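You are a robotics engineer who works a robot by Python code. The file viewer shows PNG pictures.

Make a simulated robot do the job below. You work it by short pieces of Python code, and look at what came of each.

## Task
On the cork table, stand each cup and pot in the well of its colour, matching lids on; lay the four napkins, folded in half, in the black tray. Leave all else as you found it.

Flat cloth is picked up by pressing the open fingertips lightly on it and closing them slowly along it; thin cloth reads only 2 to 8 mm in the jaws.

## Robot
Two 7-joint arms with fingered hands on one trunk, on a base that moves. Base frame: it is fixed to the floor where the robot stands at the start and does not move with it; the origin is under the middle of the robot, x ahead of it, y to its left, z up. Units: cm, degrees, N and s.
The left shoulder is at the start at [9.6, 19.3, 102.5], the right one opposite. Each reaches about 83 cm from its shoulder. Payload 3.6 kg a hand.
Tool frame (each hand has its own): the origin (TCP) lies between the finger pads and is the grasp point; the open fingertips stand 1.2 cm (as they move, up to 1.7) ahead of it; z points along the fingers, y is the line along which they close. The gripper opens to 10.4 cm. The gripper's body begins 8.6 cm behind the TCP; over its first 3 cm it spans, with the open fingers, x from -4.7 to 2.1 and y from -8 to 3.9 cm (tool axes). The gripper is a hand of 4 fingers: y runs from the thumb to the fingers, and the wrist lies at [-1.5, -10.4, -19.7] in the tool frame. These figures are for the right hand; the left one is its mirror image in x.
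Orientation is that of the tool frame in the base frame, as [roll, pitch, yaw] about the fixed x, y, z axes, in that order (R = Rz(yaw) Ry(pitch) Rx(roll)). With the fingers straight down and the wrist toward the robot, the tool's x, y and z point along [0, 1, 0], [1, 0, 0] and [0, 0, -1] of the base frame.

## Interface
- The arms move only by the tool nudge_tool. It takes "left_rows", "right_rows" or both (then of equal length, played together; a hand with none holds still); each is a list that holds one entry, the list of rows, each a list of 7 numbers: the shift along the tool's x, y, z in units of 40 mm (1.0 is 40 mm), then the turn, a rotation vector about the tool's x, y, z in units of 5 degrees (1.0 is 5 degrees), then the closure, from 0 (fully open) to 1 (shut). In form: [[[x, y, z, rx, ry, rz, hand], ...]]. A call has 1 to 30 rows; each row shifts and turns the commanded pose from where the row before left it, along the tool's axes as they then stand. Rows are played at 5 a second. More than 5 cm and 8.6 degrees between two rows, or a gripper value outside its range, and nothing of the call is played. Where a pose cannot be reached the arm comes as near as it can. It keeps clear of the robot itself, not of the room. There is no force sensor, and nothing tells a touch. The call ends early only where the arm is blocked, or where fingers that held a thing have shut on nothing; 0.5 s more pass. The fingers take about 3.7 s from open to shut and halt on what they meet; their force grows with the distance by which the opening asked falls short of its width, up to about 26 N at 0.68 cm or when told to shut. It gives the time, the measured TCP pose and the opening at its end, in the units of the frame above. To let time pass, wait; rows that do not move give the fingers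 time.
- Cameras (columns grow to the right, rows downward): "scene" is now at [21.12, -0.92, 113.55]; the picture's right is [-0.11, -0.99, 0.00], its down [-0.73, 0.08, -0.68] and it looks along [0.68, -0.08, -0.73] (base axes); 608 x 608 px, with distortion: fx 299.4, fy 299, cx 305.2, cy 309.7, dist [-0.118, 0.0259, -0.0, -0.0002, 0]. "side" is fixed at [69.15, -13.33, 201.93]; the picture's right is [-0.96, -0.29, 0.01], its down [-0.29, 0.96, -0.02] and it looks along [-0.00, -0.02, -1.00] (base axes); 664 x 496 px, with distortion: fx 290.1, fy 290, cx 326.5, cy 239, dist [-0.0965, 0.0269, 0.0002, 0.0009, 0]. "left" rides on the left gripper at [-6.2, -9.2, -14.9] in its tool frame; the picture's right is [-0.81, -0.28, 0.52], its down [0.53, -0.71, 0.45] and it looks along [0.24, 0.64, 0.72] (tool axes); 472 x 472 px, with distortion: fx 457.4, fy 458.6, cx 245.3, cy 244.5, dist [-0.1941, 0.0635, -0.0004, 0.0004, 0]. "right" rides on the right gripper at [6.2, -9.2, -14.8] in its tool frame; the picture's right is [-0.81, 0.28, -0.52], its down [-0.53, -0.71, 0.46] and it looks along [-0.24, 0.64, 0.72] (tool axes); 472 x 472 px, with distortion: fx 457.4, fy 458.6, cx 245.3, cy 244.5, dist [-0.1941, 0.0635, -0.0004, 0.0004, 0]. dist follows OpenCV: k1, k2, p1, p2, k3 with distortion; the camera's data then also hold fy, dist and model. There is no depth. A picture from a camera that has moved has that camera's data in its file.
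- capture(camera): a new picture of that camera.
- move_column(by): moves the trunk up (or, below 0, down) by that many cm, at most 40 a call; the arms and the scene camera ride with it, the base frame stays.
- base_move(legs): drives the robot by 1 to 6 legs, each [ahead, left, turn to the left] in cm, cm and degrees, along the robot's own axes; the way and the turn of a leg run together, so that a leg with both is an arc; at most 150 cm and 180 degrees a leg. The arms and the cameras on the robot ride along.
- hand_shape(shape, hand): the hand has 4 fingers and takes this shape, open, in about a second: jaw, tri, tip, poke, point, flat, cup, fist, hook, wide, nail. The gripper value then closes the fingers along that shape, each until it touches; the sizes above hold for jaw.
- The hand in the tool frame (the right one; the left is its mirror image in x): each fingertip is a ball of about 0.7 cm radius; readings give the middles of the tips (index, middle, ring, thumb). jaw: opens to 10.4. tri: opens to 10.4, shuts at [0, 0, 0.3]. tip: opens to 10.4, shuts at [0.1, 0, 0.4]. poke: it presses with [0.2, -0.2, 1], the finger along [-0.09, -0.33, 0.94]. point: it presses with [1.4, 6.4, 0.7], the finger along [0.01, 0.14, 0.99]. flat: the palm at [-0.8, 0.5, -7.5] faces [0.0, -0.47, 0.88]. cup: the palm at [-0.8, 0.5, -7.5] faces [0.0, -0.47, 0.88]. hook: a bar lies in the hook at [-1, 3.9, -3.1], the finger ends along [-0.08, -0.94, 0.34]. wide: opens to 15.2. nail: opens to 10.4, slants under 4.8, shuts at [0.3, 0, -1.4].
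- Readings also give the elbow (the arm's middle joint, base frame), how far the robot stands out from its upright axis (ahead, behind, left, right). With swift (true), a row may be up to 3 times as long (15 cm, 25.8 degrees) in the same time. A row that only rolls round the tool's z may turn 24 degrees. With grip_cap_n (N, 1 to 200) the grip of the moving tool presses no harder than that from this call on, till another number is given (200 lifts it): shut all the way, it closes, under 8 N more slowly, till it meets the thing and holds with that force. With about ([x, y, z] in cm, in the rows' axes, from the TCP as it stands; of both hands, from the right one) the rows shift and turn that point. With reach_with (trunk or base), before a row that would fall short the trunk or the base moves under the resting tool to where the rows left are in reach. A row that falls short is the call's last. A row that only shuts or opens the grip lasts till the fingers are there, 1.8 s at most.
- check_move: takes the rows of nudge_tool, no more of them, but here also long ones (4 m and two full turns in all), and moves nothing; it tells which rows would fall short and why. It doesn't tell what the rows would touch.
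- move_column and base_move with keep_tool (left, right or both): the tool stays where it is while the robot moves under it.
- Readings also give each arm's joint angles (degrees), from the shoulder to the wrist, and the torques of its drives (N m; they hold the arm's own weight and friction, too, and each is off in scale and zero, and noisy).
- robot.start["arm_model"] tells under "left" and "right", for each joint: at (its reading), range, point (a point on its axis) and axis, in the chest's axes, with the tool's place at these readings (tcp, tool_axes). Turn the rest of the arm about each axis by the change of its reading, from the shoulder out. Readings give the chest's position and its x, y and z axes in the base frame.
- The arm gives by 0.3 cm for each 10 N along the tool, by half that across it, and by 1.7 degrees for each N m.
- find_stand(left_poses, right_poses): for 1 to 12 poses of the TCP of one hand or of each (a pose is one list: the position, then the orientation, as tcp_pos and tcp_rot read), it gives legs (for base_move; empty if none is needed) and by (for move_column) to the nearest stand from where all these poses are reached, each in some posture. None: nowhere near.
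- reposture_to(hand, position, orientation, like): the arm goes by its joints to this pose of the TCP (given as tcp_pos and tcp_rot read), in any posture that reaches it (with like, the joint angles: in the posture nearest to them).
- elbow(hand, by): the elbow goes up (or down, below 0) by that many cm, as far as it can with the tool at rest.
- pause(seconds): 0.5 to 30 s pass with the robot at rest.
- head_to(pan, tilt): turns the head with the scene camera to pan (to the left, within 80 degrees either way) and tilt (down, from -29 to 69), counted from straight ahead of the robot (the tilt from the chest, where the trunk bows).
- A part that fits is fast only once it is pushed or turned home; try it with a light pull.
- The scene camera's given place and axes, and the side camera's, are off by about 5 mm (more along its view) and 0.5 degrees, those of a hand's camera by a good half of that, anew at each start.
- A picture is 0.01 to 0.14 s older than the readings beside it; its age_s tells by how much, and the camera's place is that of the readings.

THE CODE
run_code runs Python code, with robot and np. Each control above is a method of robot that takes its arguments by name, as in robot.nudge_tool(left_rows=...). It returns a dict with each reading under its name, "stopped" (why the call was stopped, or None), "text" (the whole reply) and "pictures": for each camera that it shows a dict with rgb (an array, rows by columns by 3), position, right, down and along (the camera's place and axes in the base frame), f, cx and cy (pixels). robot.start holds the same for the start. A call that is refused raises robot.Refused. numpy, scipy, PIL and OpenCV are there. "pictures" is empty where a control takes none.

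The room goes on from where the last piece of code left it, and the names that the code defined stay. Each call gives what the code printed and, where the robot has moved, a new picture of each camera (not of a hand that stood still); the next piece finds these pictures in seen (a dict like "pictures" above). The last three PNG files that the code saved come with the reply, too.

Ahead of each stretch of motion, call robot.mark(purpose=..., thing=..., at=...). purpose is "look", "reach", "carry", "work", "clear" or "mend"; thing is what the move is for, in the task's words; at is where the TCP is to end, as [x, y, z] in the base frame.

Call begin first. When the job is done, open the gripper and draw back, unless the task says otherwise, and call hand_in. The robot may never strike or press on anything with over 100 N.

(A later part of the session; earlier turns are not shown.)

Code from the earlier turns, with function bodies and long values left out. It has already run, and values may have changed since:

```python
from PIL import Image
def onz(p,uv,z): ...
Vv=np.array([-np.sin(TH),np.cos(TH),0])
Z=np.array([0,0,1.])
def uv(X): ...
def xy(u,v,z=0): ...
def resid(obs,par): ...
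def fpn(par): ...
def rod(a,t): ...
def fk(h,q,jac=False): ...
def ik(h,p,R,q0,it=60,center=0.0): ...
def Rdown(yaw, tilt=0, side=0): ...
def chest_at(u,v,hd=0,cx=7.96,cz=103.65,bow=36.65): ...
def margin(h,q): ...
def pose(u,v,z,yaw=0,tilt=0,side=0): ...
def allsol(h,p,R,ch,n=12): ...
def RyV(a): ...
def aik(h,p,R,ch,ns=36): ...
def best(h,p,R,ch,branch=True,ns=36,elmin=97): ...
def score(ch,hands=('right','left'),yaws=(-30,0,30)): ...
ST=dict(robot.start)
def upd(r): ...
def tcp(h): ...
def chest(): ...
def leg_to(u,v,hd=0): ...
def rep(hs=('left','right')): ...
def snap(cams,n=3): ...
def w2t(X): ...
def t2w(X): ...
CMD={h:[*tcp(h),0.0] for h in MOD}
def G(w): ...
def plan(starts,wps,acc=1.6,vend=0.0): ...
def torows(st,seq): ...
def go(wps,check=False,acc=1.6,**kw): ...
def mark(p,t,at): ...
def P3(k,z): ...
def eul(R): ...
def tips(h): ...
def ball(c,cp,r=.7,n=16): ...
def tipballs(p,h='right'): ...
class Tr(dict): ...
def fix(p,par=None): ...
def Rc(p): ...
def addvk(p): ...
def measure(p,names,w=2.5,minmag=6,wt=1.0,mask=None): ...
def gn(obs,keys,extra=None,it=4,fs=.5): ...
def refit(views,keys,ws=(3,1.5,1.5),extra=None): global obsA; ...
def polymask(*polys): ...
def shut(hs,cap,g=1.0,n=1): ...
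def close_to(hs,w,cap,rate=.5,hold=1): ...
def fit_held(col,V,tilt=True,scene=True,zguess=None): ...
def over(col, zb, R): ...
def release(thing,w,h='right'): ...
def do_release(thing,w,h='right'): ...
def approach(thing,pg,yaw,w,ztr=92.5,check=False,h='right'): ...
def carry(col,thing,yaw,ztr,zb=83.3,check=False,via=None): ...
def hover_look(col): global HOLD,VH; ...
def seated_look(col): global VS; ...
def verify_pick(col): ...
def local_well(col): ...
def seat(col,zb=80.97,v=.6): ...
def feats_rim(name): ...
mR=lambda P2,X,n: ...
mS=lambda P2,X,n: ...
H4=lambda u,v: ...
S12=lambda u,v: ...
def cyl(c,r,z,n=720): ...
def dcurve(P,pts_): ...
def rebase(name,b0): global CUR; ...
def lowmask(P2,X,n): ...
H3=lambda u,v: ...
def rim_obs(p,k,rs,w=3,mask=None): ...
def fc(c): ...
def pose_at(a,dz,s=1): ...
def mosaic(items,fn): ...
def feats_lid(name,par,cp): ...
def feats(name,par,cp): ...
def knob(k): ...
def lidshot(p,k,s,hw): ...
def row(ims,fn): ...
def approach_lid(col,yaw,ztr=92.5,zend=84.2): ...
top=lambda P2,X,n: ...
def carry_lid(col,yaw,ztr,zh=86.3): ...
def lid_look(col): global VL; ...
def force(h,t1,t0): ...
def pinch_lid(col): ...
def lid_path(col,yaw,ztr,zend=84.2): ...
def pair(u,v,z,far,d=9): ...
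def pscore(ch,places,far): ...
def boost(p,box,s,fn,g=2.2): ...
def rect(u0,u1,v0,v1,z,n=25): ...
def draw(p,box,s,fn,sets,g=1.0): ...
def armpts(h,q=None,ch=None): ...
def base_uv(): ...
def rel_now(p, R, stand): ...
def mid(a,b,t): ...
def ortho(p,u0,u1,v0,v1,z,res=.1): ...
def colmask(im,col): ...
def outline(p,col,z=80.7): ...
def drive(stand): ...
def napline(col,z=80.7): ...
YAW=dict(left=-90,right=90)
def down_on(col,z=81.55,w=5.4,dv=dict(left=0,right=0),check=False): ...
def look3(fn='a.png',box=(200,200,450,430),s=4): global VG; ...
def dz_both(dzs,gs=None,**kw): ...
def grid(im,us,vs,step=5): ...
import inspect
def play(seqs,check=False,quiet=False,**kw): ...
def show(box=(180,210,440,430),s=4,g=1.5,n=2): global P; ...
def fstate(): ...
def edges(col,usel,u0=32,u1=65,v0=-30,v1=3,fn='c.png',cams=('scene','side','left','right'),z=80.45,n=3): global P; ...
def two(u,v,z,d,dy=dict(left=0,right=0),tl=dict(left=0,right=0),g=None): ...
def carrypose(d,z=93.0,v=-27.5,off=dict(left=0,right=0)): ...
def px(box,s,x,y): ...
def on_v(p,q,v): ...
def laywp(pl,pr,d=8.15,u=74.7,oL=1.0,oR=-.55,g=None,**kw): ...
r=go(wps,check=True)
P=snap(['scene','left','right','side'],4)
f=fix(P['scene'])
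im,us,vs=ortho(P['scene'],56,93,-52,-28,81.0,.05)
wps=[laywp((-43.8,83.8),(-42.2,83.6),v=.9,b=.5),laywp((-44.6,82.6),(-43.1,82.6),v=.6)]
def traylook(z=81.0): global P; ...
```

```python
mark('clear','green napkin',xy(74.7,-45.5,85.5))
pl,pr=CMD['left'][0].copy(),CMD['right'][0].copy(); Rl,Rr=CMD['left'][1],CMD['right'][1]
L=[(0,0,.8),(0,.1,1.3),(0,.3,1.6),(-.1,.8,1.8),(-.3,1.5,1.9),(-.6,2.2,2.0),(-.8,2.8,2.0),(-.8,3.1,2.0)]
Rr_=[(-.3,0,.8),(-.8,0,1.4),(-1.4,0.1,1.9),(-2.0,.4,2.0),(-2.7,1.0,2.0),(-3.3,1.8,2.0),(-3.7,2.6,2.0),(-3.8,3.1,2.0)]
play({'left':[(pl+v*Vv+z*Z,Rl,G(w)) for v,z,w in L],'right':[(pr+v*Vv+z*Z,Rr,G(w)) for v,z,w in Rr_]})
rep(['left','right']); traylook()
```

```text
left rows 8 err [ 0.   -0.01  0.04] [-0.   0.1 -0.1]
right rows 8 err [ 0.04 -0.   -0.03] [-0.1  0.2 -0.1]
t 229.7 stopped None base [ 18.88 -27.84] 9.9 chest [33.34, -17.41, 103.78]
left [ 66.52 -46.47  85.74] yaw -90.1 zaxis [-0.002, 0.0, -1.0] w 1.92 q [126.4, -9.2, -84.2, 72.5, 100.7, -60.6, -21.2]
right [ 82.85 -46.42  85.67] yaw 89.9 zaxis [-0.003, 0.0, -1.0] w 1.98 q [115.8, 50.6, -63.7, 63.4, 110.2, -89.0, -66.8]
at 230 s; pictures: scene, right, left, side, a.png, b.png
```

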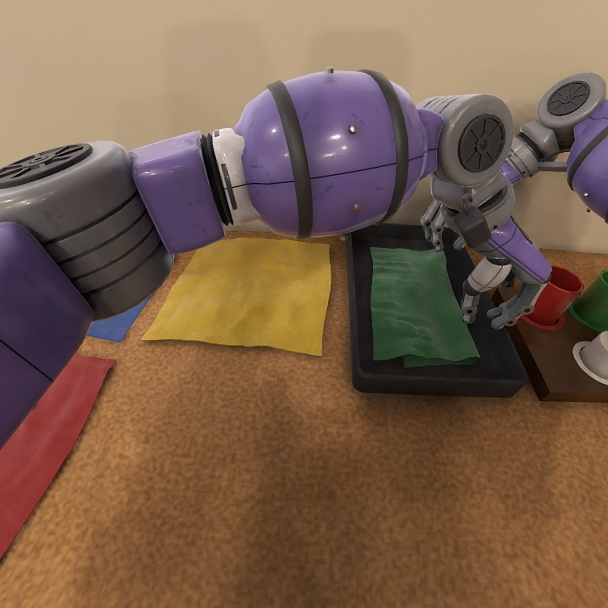

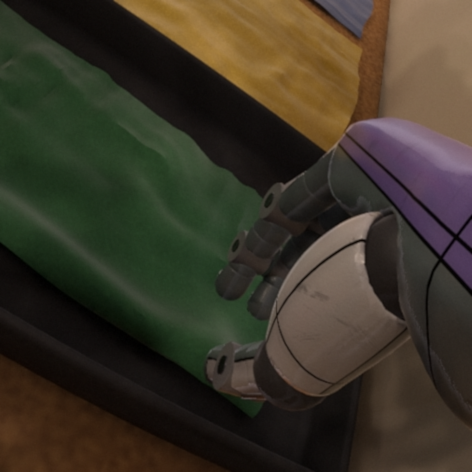

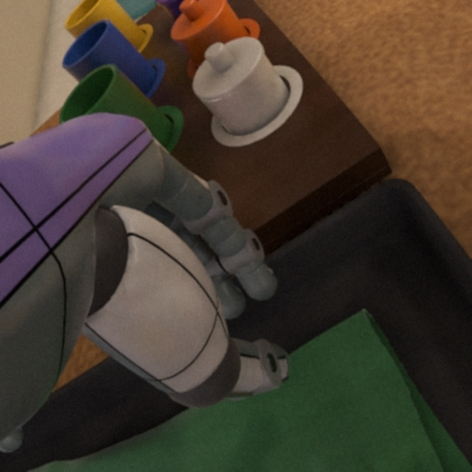

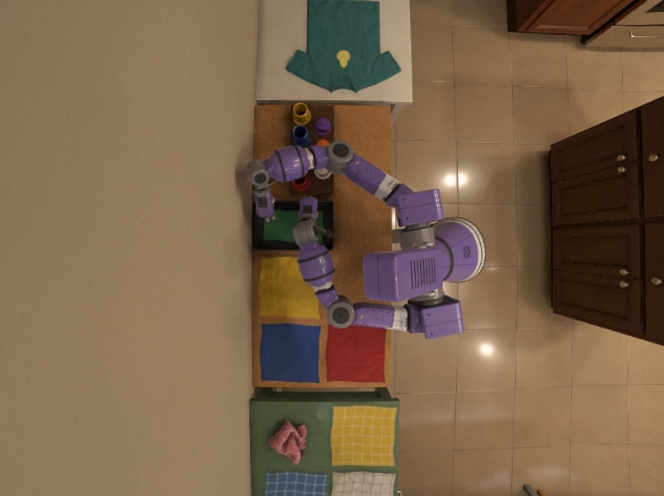

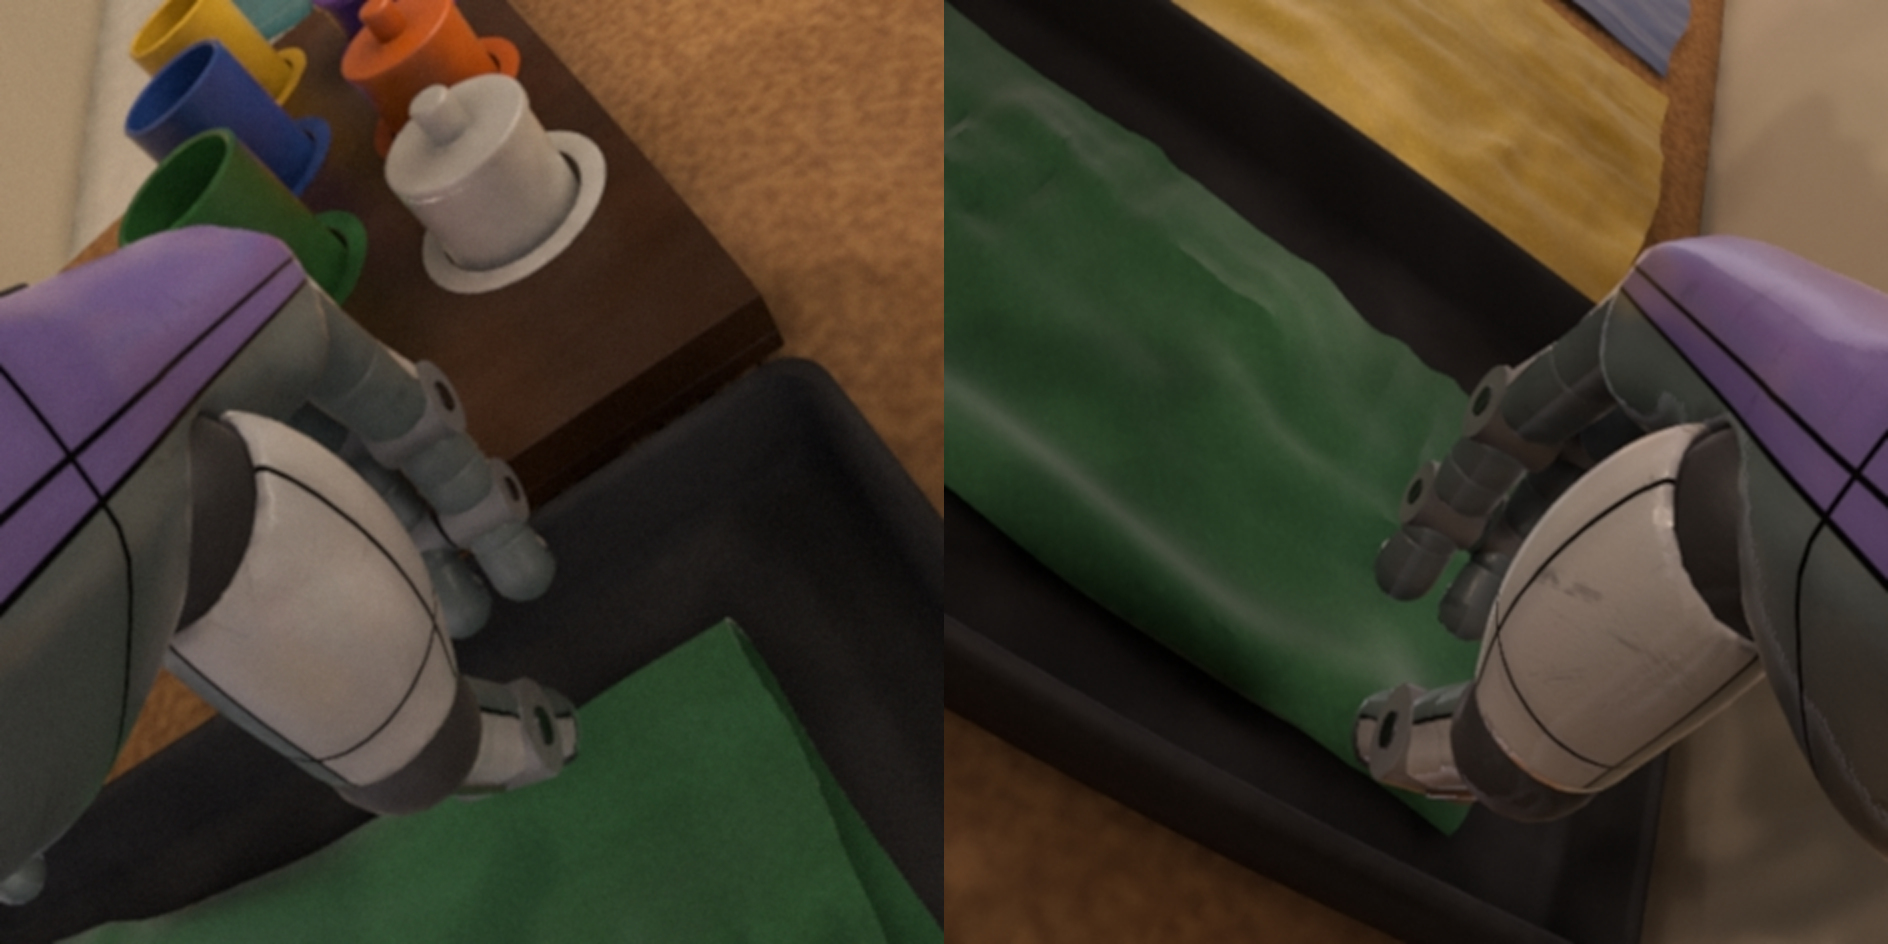

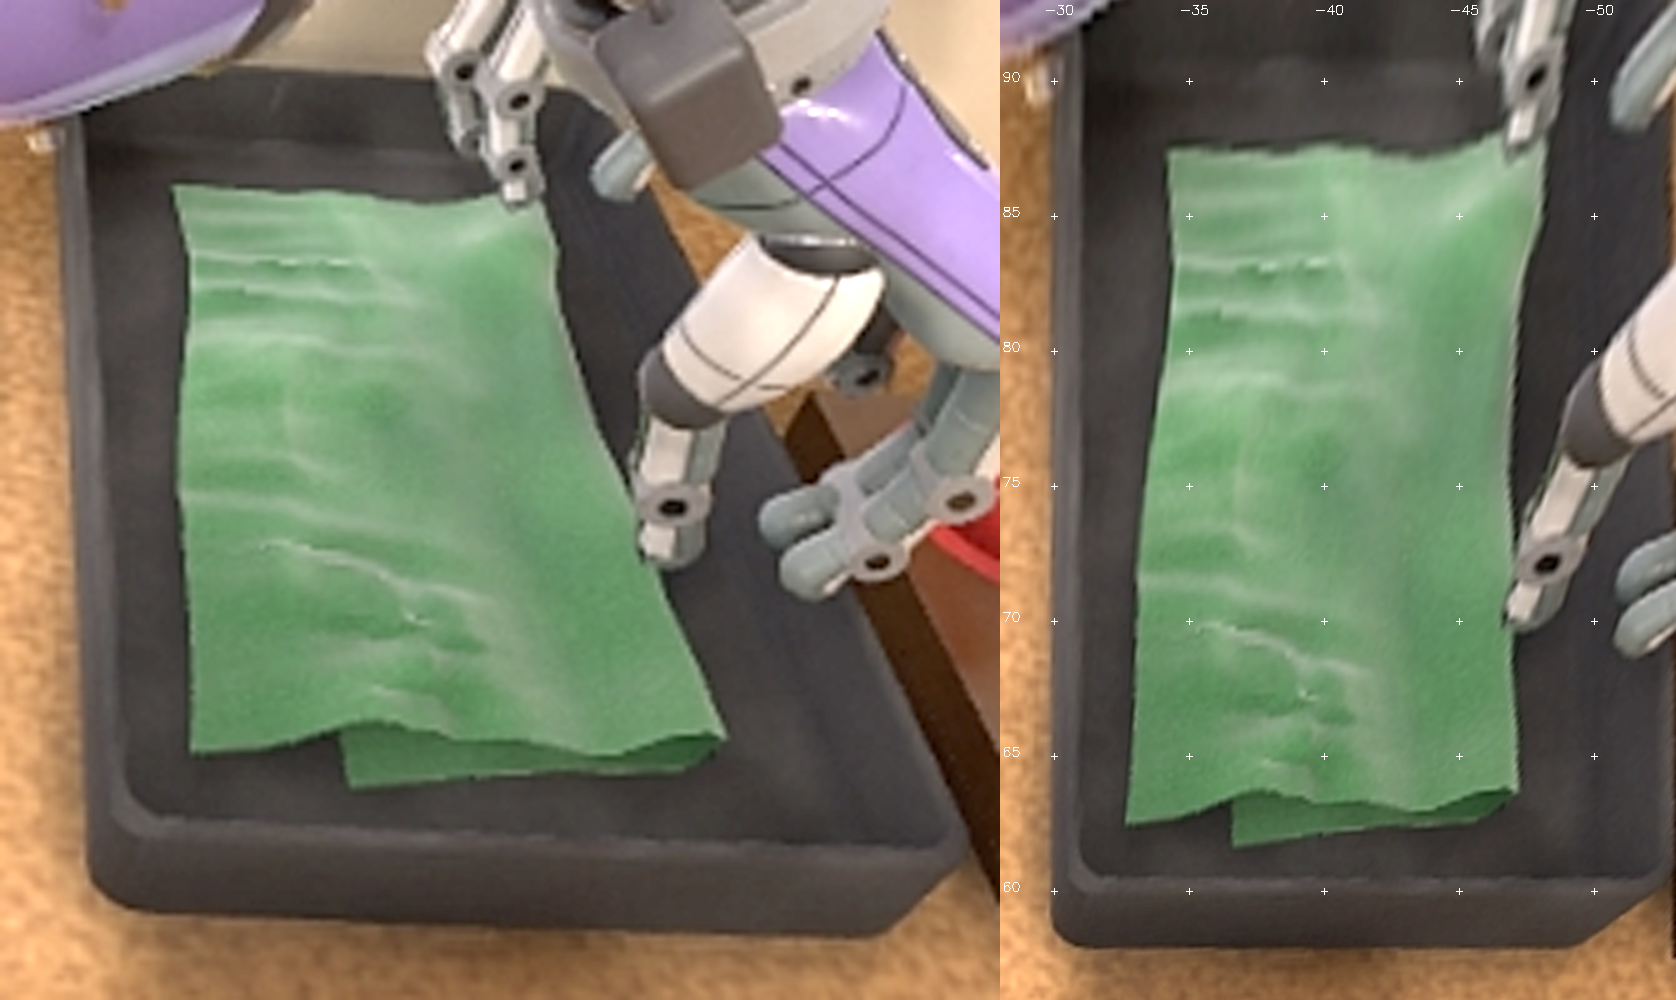

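```python
mark('mend','green napkin',xy(74.7,-40.7,81.9))
def tw(vl,vr,zl,zr=None,d=8.15,g=None,u=74.7,**kw):
    return dict(left=(w2t(xy(u-d,vl,zl)),Rdown(-90,.8),g),right=(w2t(xy(u+d,vr,zl if zr is None else zr)),Rdown(90,.8),g),**kw)
go([tw(-41.3,-41.6,84.6,v=2,b=1),tw(-40.5,-40.9,82.6,v=1.0,b=.2),tw(-40.5,-40.9,82.2,v=.3)])
t0={h:np.array(ST[h+'_joint torques']) for h in YAW}
for z in (82.0,81.85,81.7,81.55):
    mv={h:CMD[h][0][2]>z and (tcp(h)[0][2]-CMD[h][0][2])<.13 for h in YAW}
    if not any(mv.values()): break
    play({h:[(np.r_[CMD[h][0][:2],z if mv[h] else CMD[h][0][2]],CMD[h][1],CMD[h][2])] for h in YAW})
    print([force(h,ST[h+'_joint torques'],t0[h]).round(1) for h in YAW])
fstate(); traylook()
```

```text
left rows 7 err [0.05 0.01 0.  ] [ 0.3  0.1 -0.2]
right rows 7 err [ 0.04 -0.   -0.04] [ 0.2 -0.2  0. ]
left rows 1 err [ 0.04  0.01 -0.02] [ 0.3  0.2 -0.2]
right rows 1 err [ 0.04 -0.    0.01] [ 0.2 -0.2  0. ]
[array([-0.9,  0.7,  0.2]), array([0.2, 0.3, 0.3])]
left rows 1 err [0.04 0.01 0.04] [ 0.3  0.2 -0.2]
right rows 1 err [ 0.03 -0.    0.06] [ 0.2 -0.2  0. ]
[array([-0.7,  0.8,  0. ]), array([0.5, 0.4, 0.8])]
left rows 1 err [0.03 0.01 0.15] [ 0.3  0.1 -0.1]
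right rows 1 err [0.02 0.   0.18] [ 0.2 -0.3  0. ]
[array([-1.4,  1.9,  3.9]), array([ 0.4, -0.2,  3.8])]
t 232.9 stopped None base [ 18.88 -27.84] 9.9 chest [33.29, -17.42, 103.87]
left [ 66.55 -40.54  81.85] yaw -90.1 zaxis [-0.0, -0.009, -1.0] w 1.95 q [122.1, 2.0, -86.8, 83.3, 98.9, -57.3, -22.6]
right [ 82.83 -40.96  81.88] yaw 90.0 zaxis [0.005, 0.016, -1.0] w 2.02 q [110.7, 47.2, -63.6, 67.8, 108.0, -81.4, -63.2]
left [-1.4  1.9  3.9] [[-0.86, 1.78, 0.41], [0.77, 1.68, 0.41], [2.51, -0.67, -5.53], [-0.01, -1.82, 0.25]] [81.46 81.45 87.37 81.58]
right [ 0.4 -0.2  3.8] [[0.94, 1.71, 0.41], [-0.86, 1.68, 0.43], [-2.5, -0.66, -5.55], [-0.02, -1.81, 0.27]] [81.49 81.48 87.43 81.58]
at 233 s; pictures: scene, right, left, side, a.png, b.png
```

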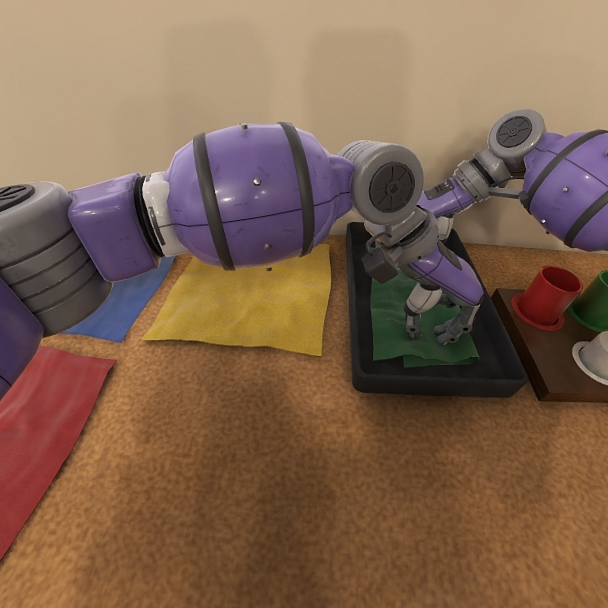

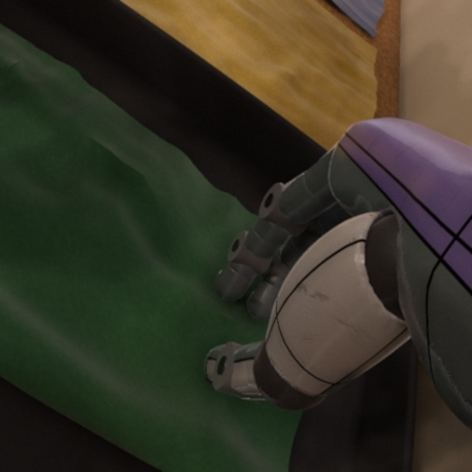

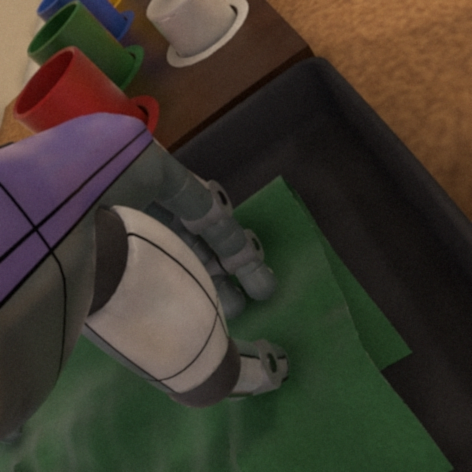

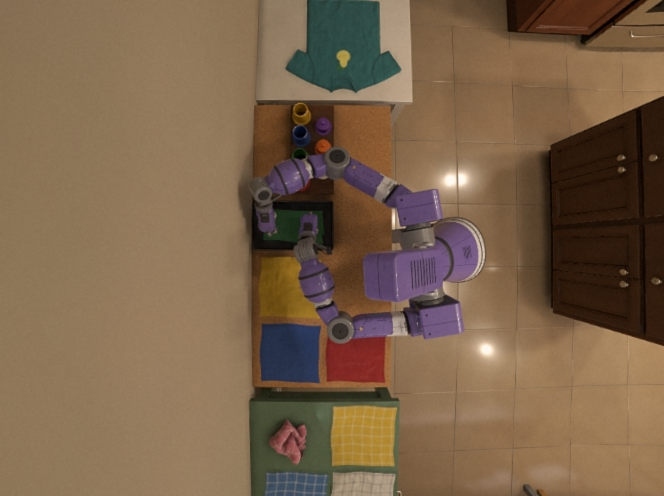

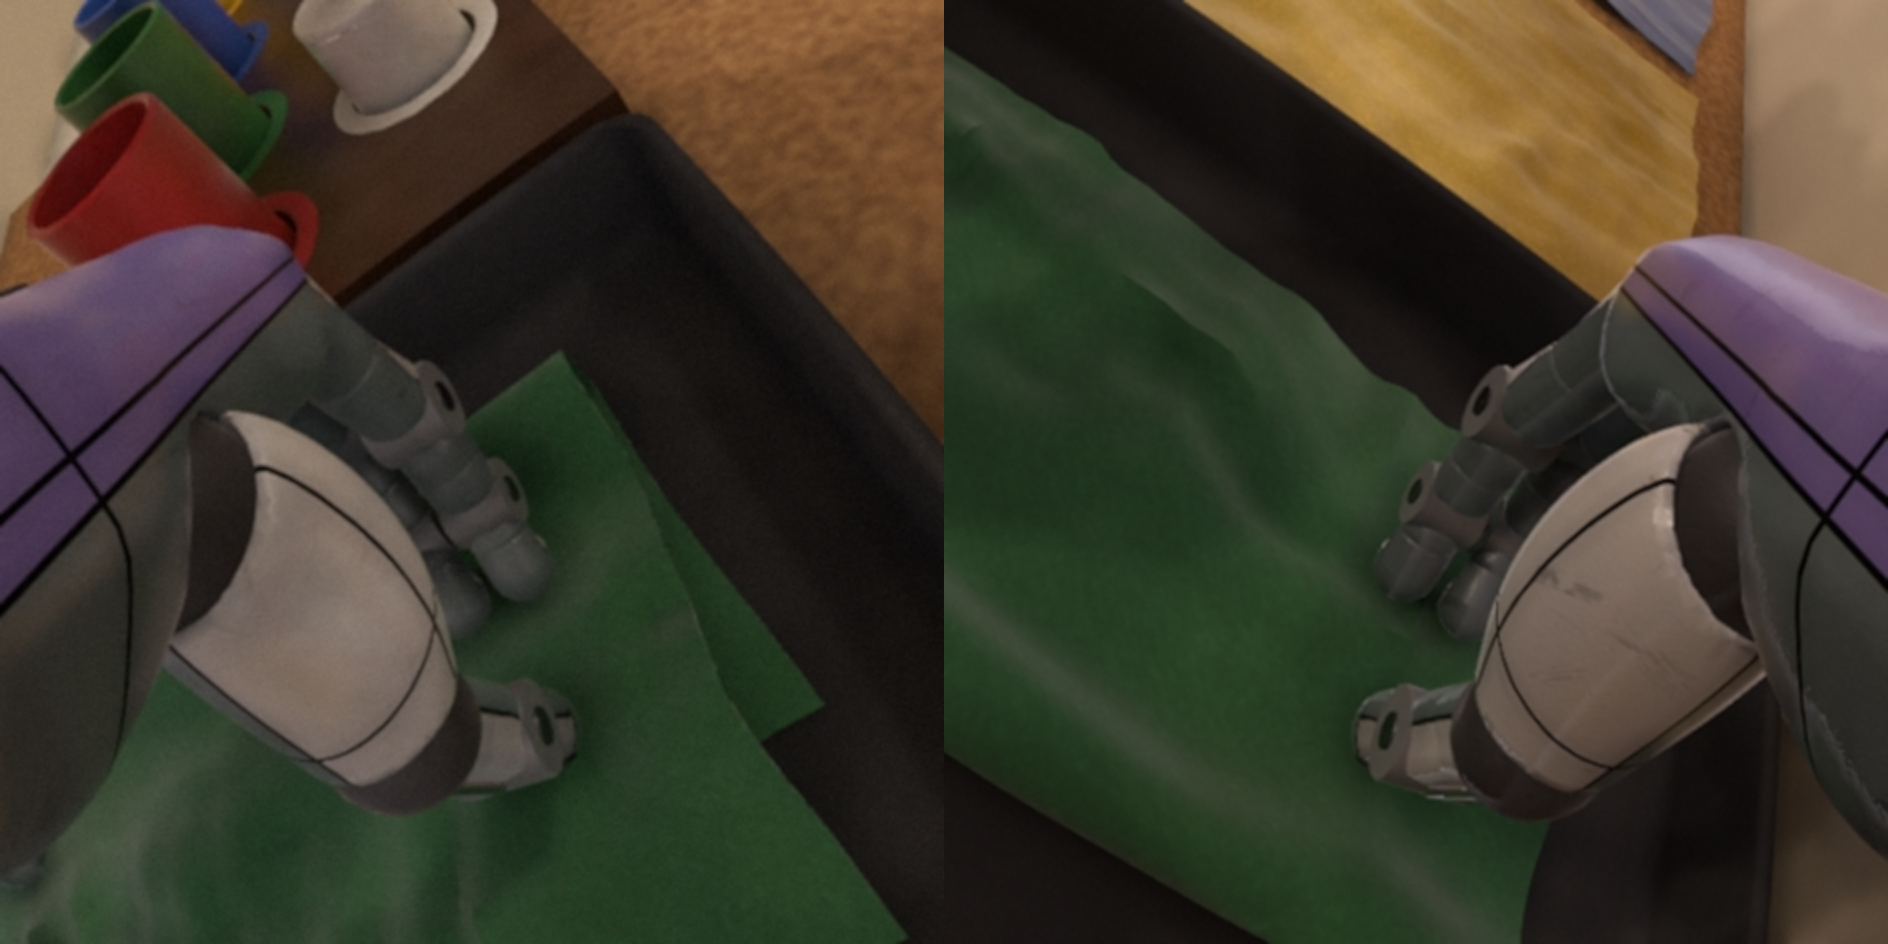

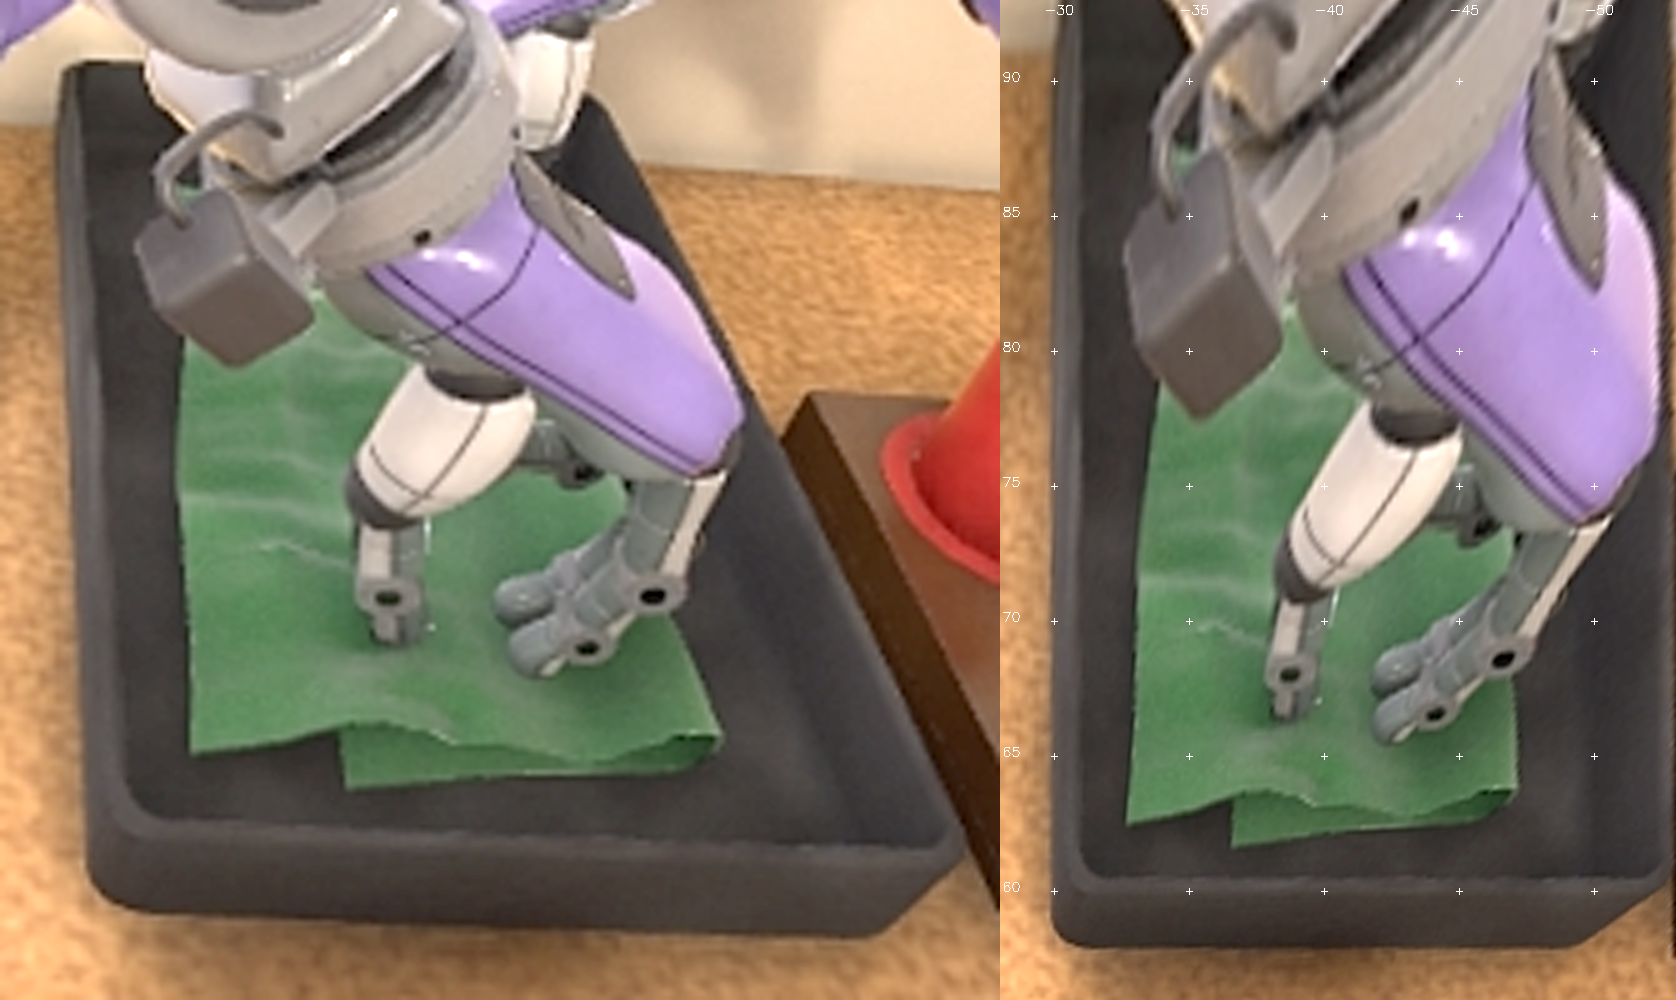

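```python
mark('mend','green napkin',xy(74.7,-42.3,81.85))
def stroke(dvs,dzs):
    play({h:[(CMD[h][0]+v*Vv+z*Z,CMD[h][1],CMD[h][2]) for v,z in zip(dvs,dzs)] for h in YAW})
stroke([-.05,-.35,-.7,-1.05,-1.35,-1.6],[.11]*6)
fstate(); traylook()
```

```text
left rows 6 err [ 0.01 -0.02  0.09] [-0.1 -0.  -0.2]
right rows 6 err [ 0.01 -0.02  0.11] [ 0.2 -0.2  0. ]
t 234.6 stopped None base [ 18.88 -27.84] 9.9 chest [33.3, -17.41, 103.86]
left [ 66.53 -42.18  81.9 ] yaw -90.2 zaxis [-0.0, -0.016, -1.0] w 1.98 q [121.9, -0.6, -86.5, 81.1, 98.4, -57.0, -22.3]
right [ 82.83 -42.58  81.92] yaw 90.0 zaxis [0.003, 0.016, -1.0] w 1.92 q [110.4, 48.4, -62.8, 66.9, 108.4, -82.6, -65.0]
left [0.1 0.7 0.8] [[-0.86, 1.78, 0.41], [0.77, 1.68, 0.41], [2.51, -0.67, -5.53], [-0.01, -1.82, 0.25]] [81.52 81.52 87.42 81.62]
right [-0.   1.5  2.7] [[0.94, 1.71, 0.41], [-0.86, 1.68, 0.43], [-2.5, -0.66, -5.55], [-0.02, -1.75, 0.33]] [81.53 81.52 87.47 81.56]
at 235 s; pictures: scene, right, left, side, a.png, b.png
```

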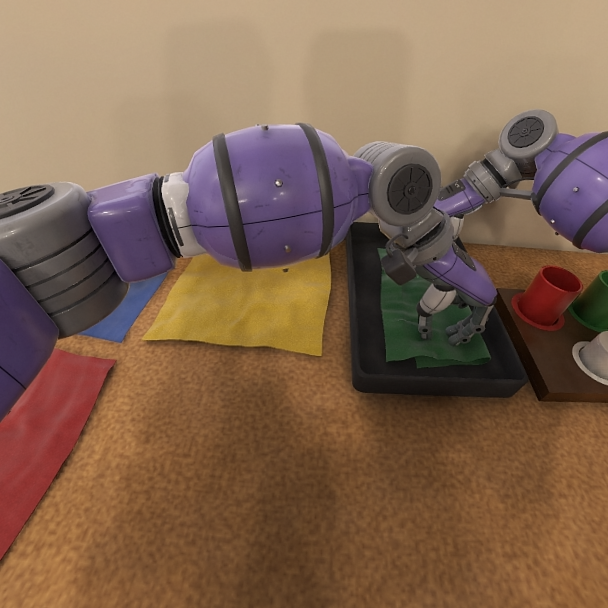

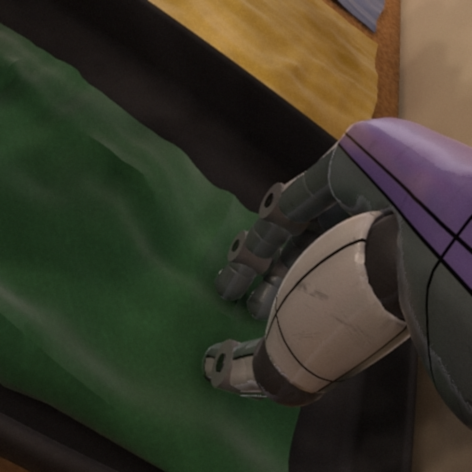

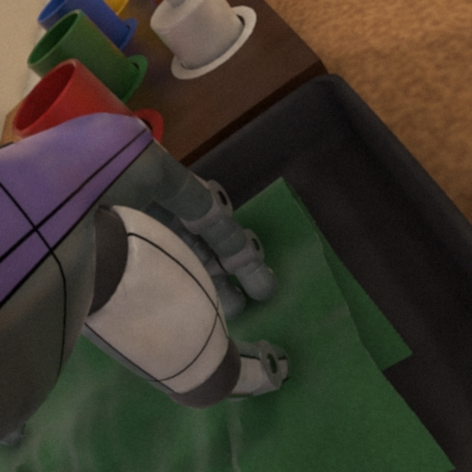

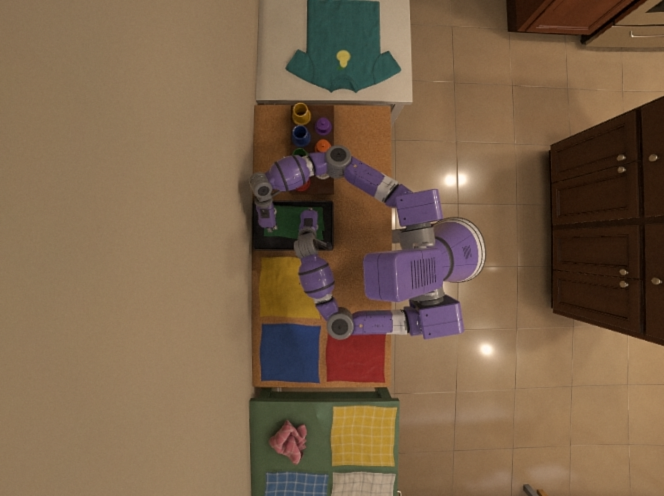

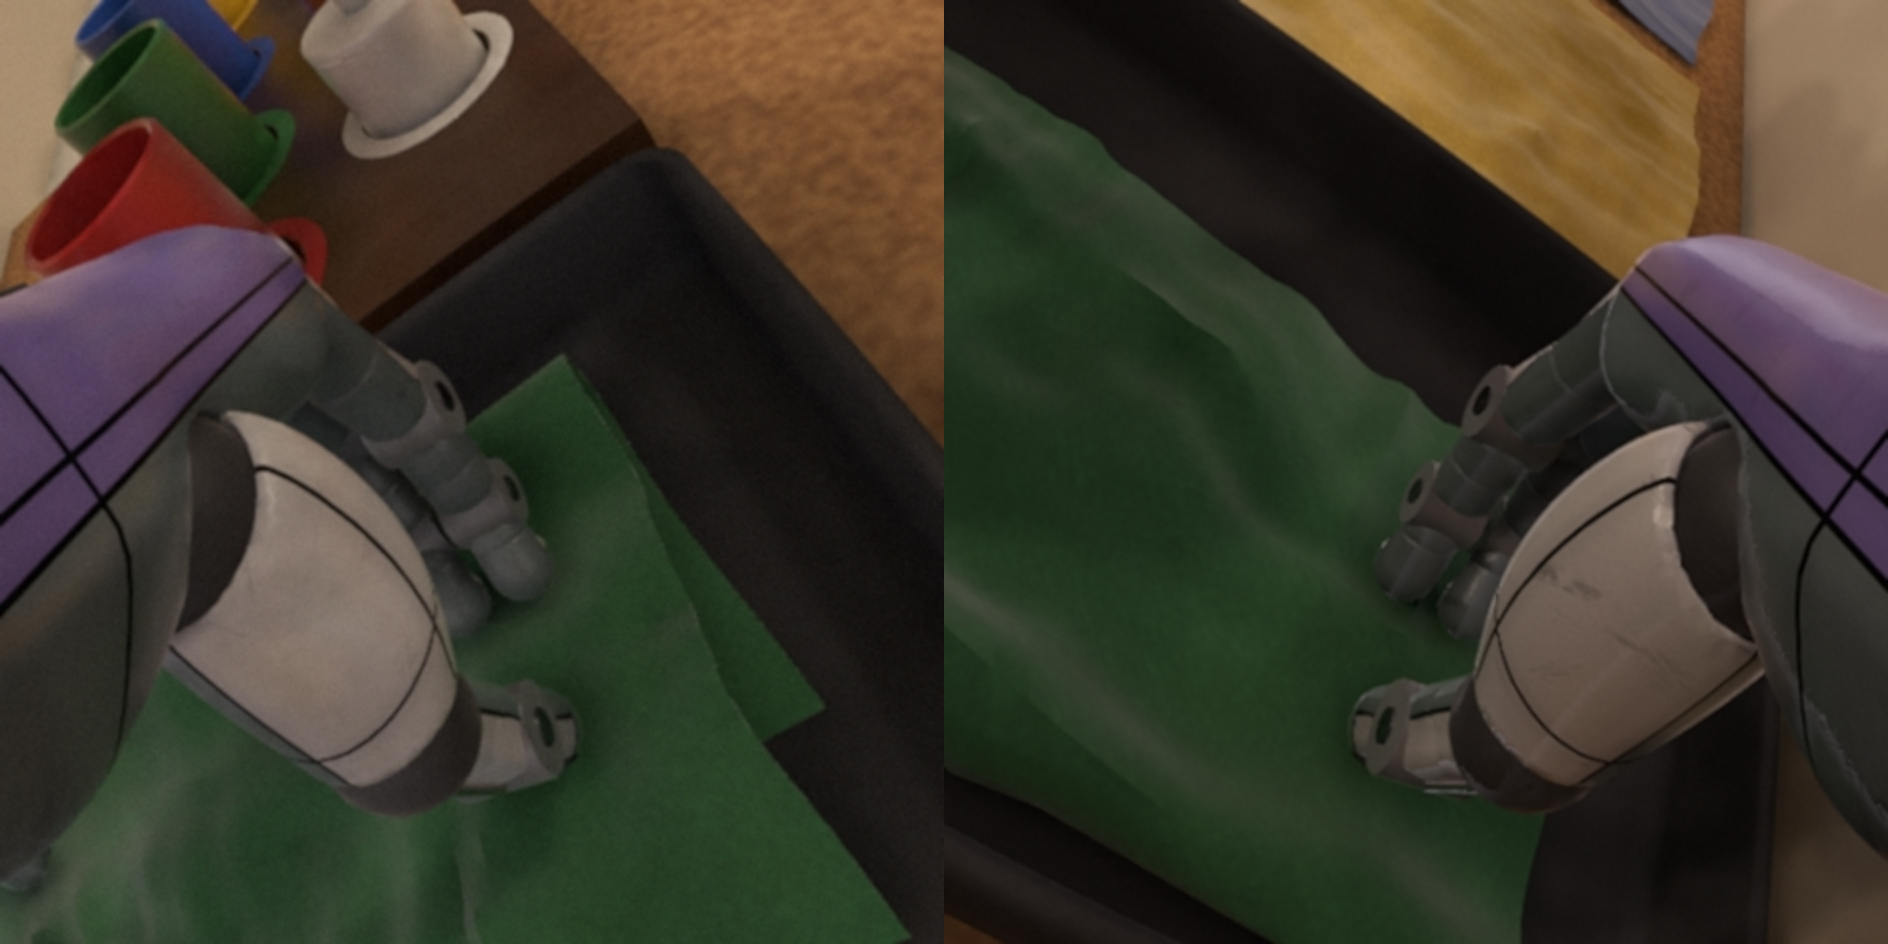

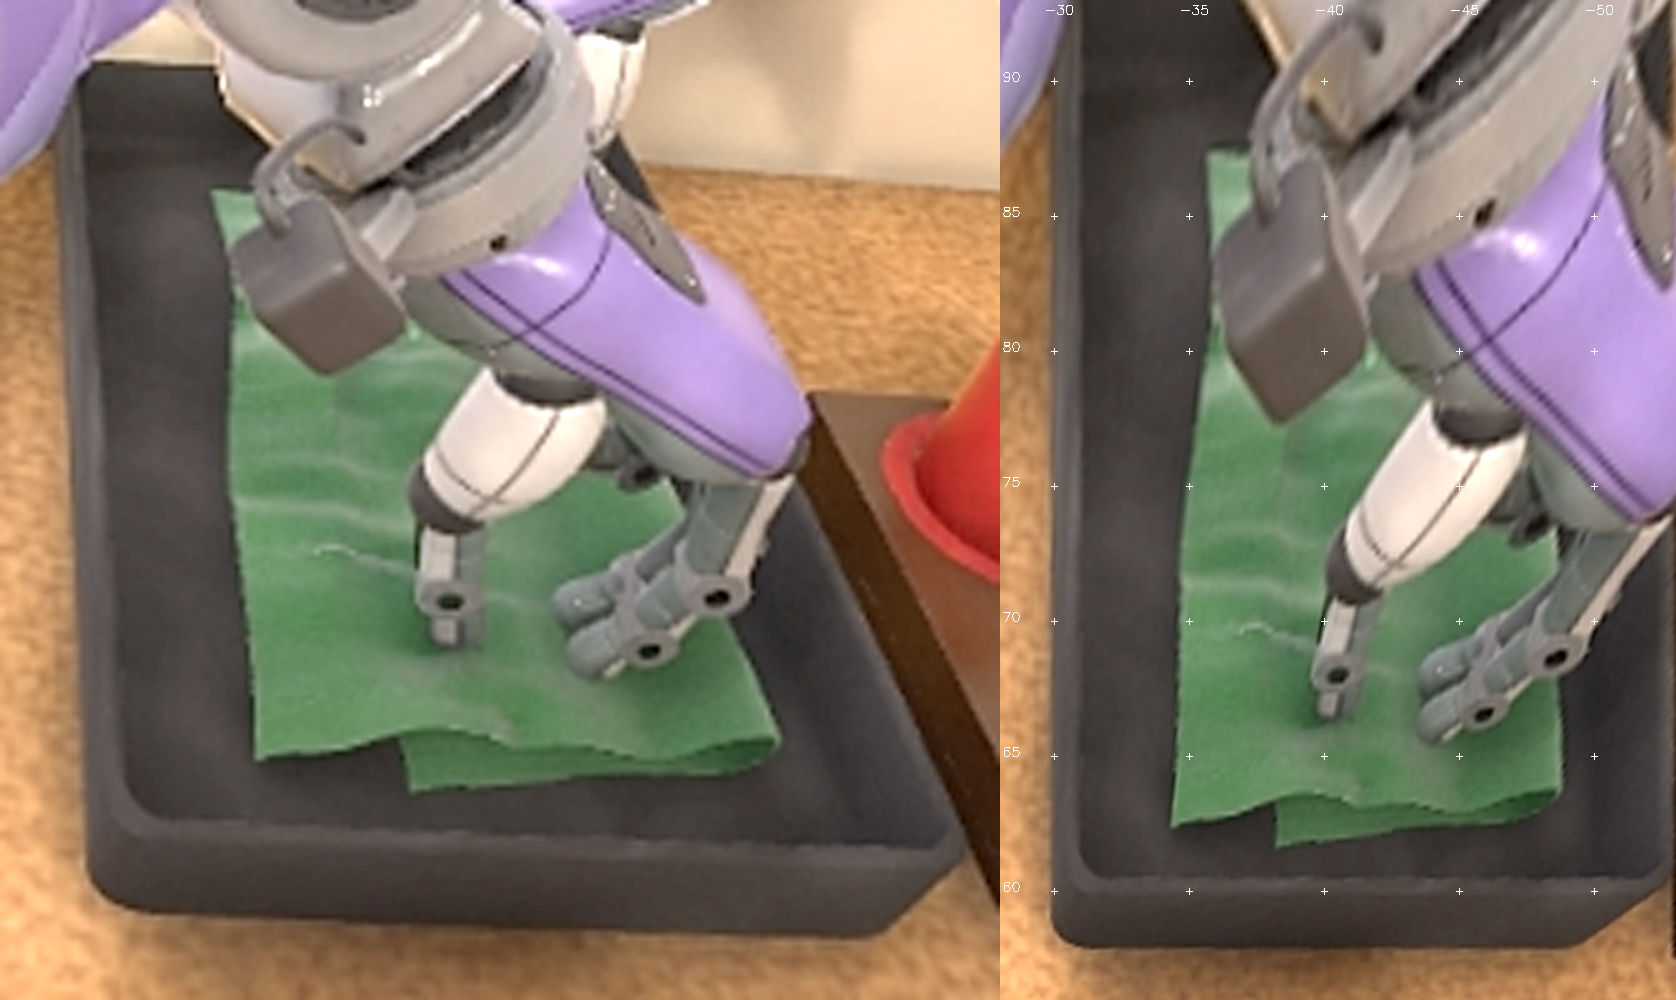

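```python
mark('mend','green napkin',xy(74.7,-43.7,84.6))
pl,pr=CMD['left'][0].copy(),CMD['right'][0].copy(); Rl,Rr=CMD['left'][1],CMD['right'][1]
S=[(.3,0,2),(.9,0,2),(1.6,0,2),(2.3,0,2),(2.8,0,2),(3.0,0,2),(3.0,.5,2),(2.6,1.5,2.5),(1.6,2.4,3.1),(.3,2.8,3.7),(-.9,2.8,4.2),(-1.5,2.8,4.2)]
play({'left':[(pl+v*Vv+z*Z,Rl,G(w)) for v,z,w in S],'right':[(pr+v*Vv+z*Z,Rr,G(w)) for v,z,w in S]})
rep(['left','right']); traylook()
```

```text
left rows 12 err [-0.    0.01  0.08] [-0.1 -0.  -0.1]
right rows 12 err [ 0.08  0.01 -0.02] [ 0.2 -0.1  0. ]
t 237.5 stopped None base [ 18.88 -27.84] 9.9 chest [33.35, -17.41, 103.75]
left [ 66.51 -43.65  84.69] yaw -90.1 zaxis [-0.0, -0.016, -1.0] w 4.1 q [124.8, -3.3, -84.7, 78.7, 100.1, -59.1, -21.2]
right [ 82.9  -44.06  84.59] yaw 90.0 zaxis [0.003, 0.017, -1.0] w 3.87 q [113.7, 49.5, -63.0, 65.7, 109.7, -86.0, -65.0]
at 237 s; pictures: scene, right, left, side, a.png, b.png
```

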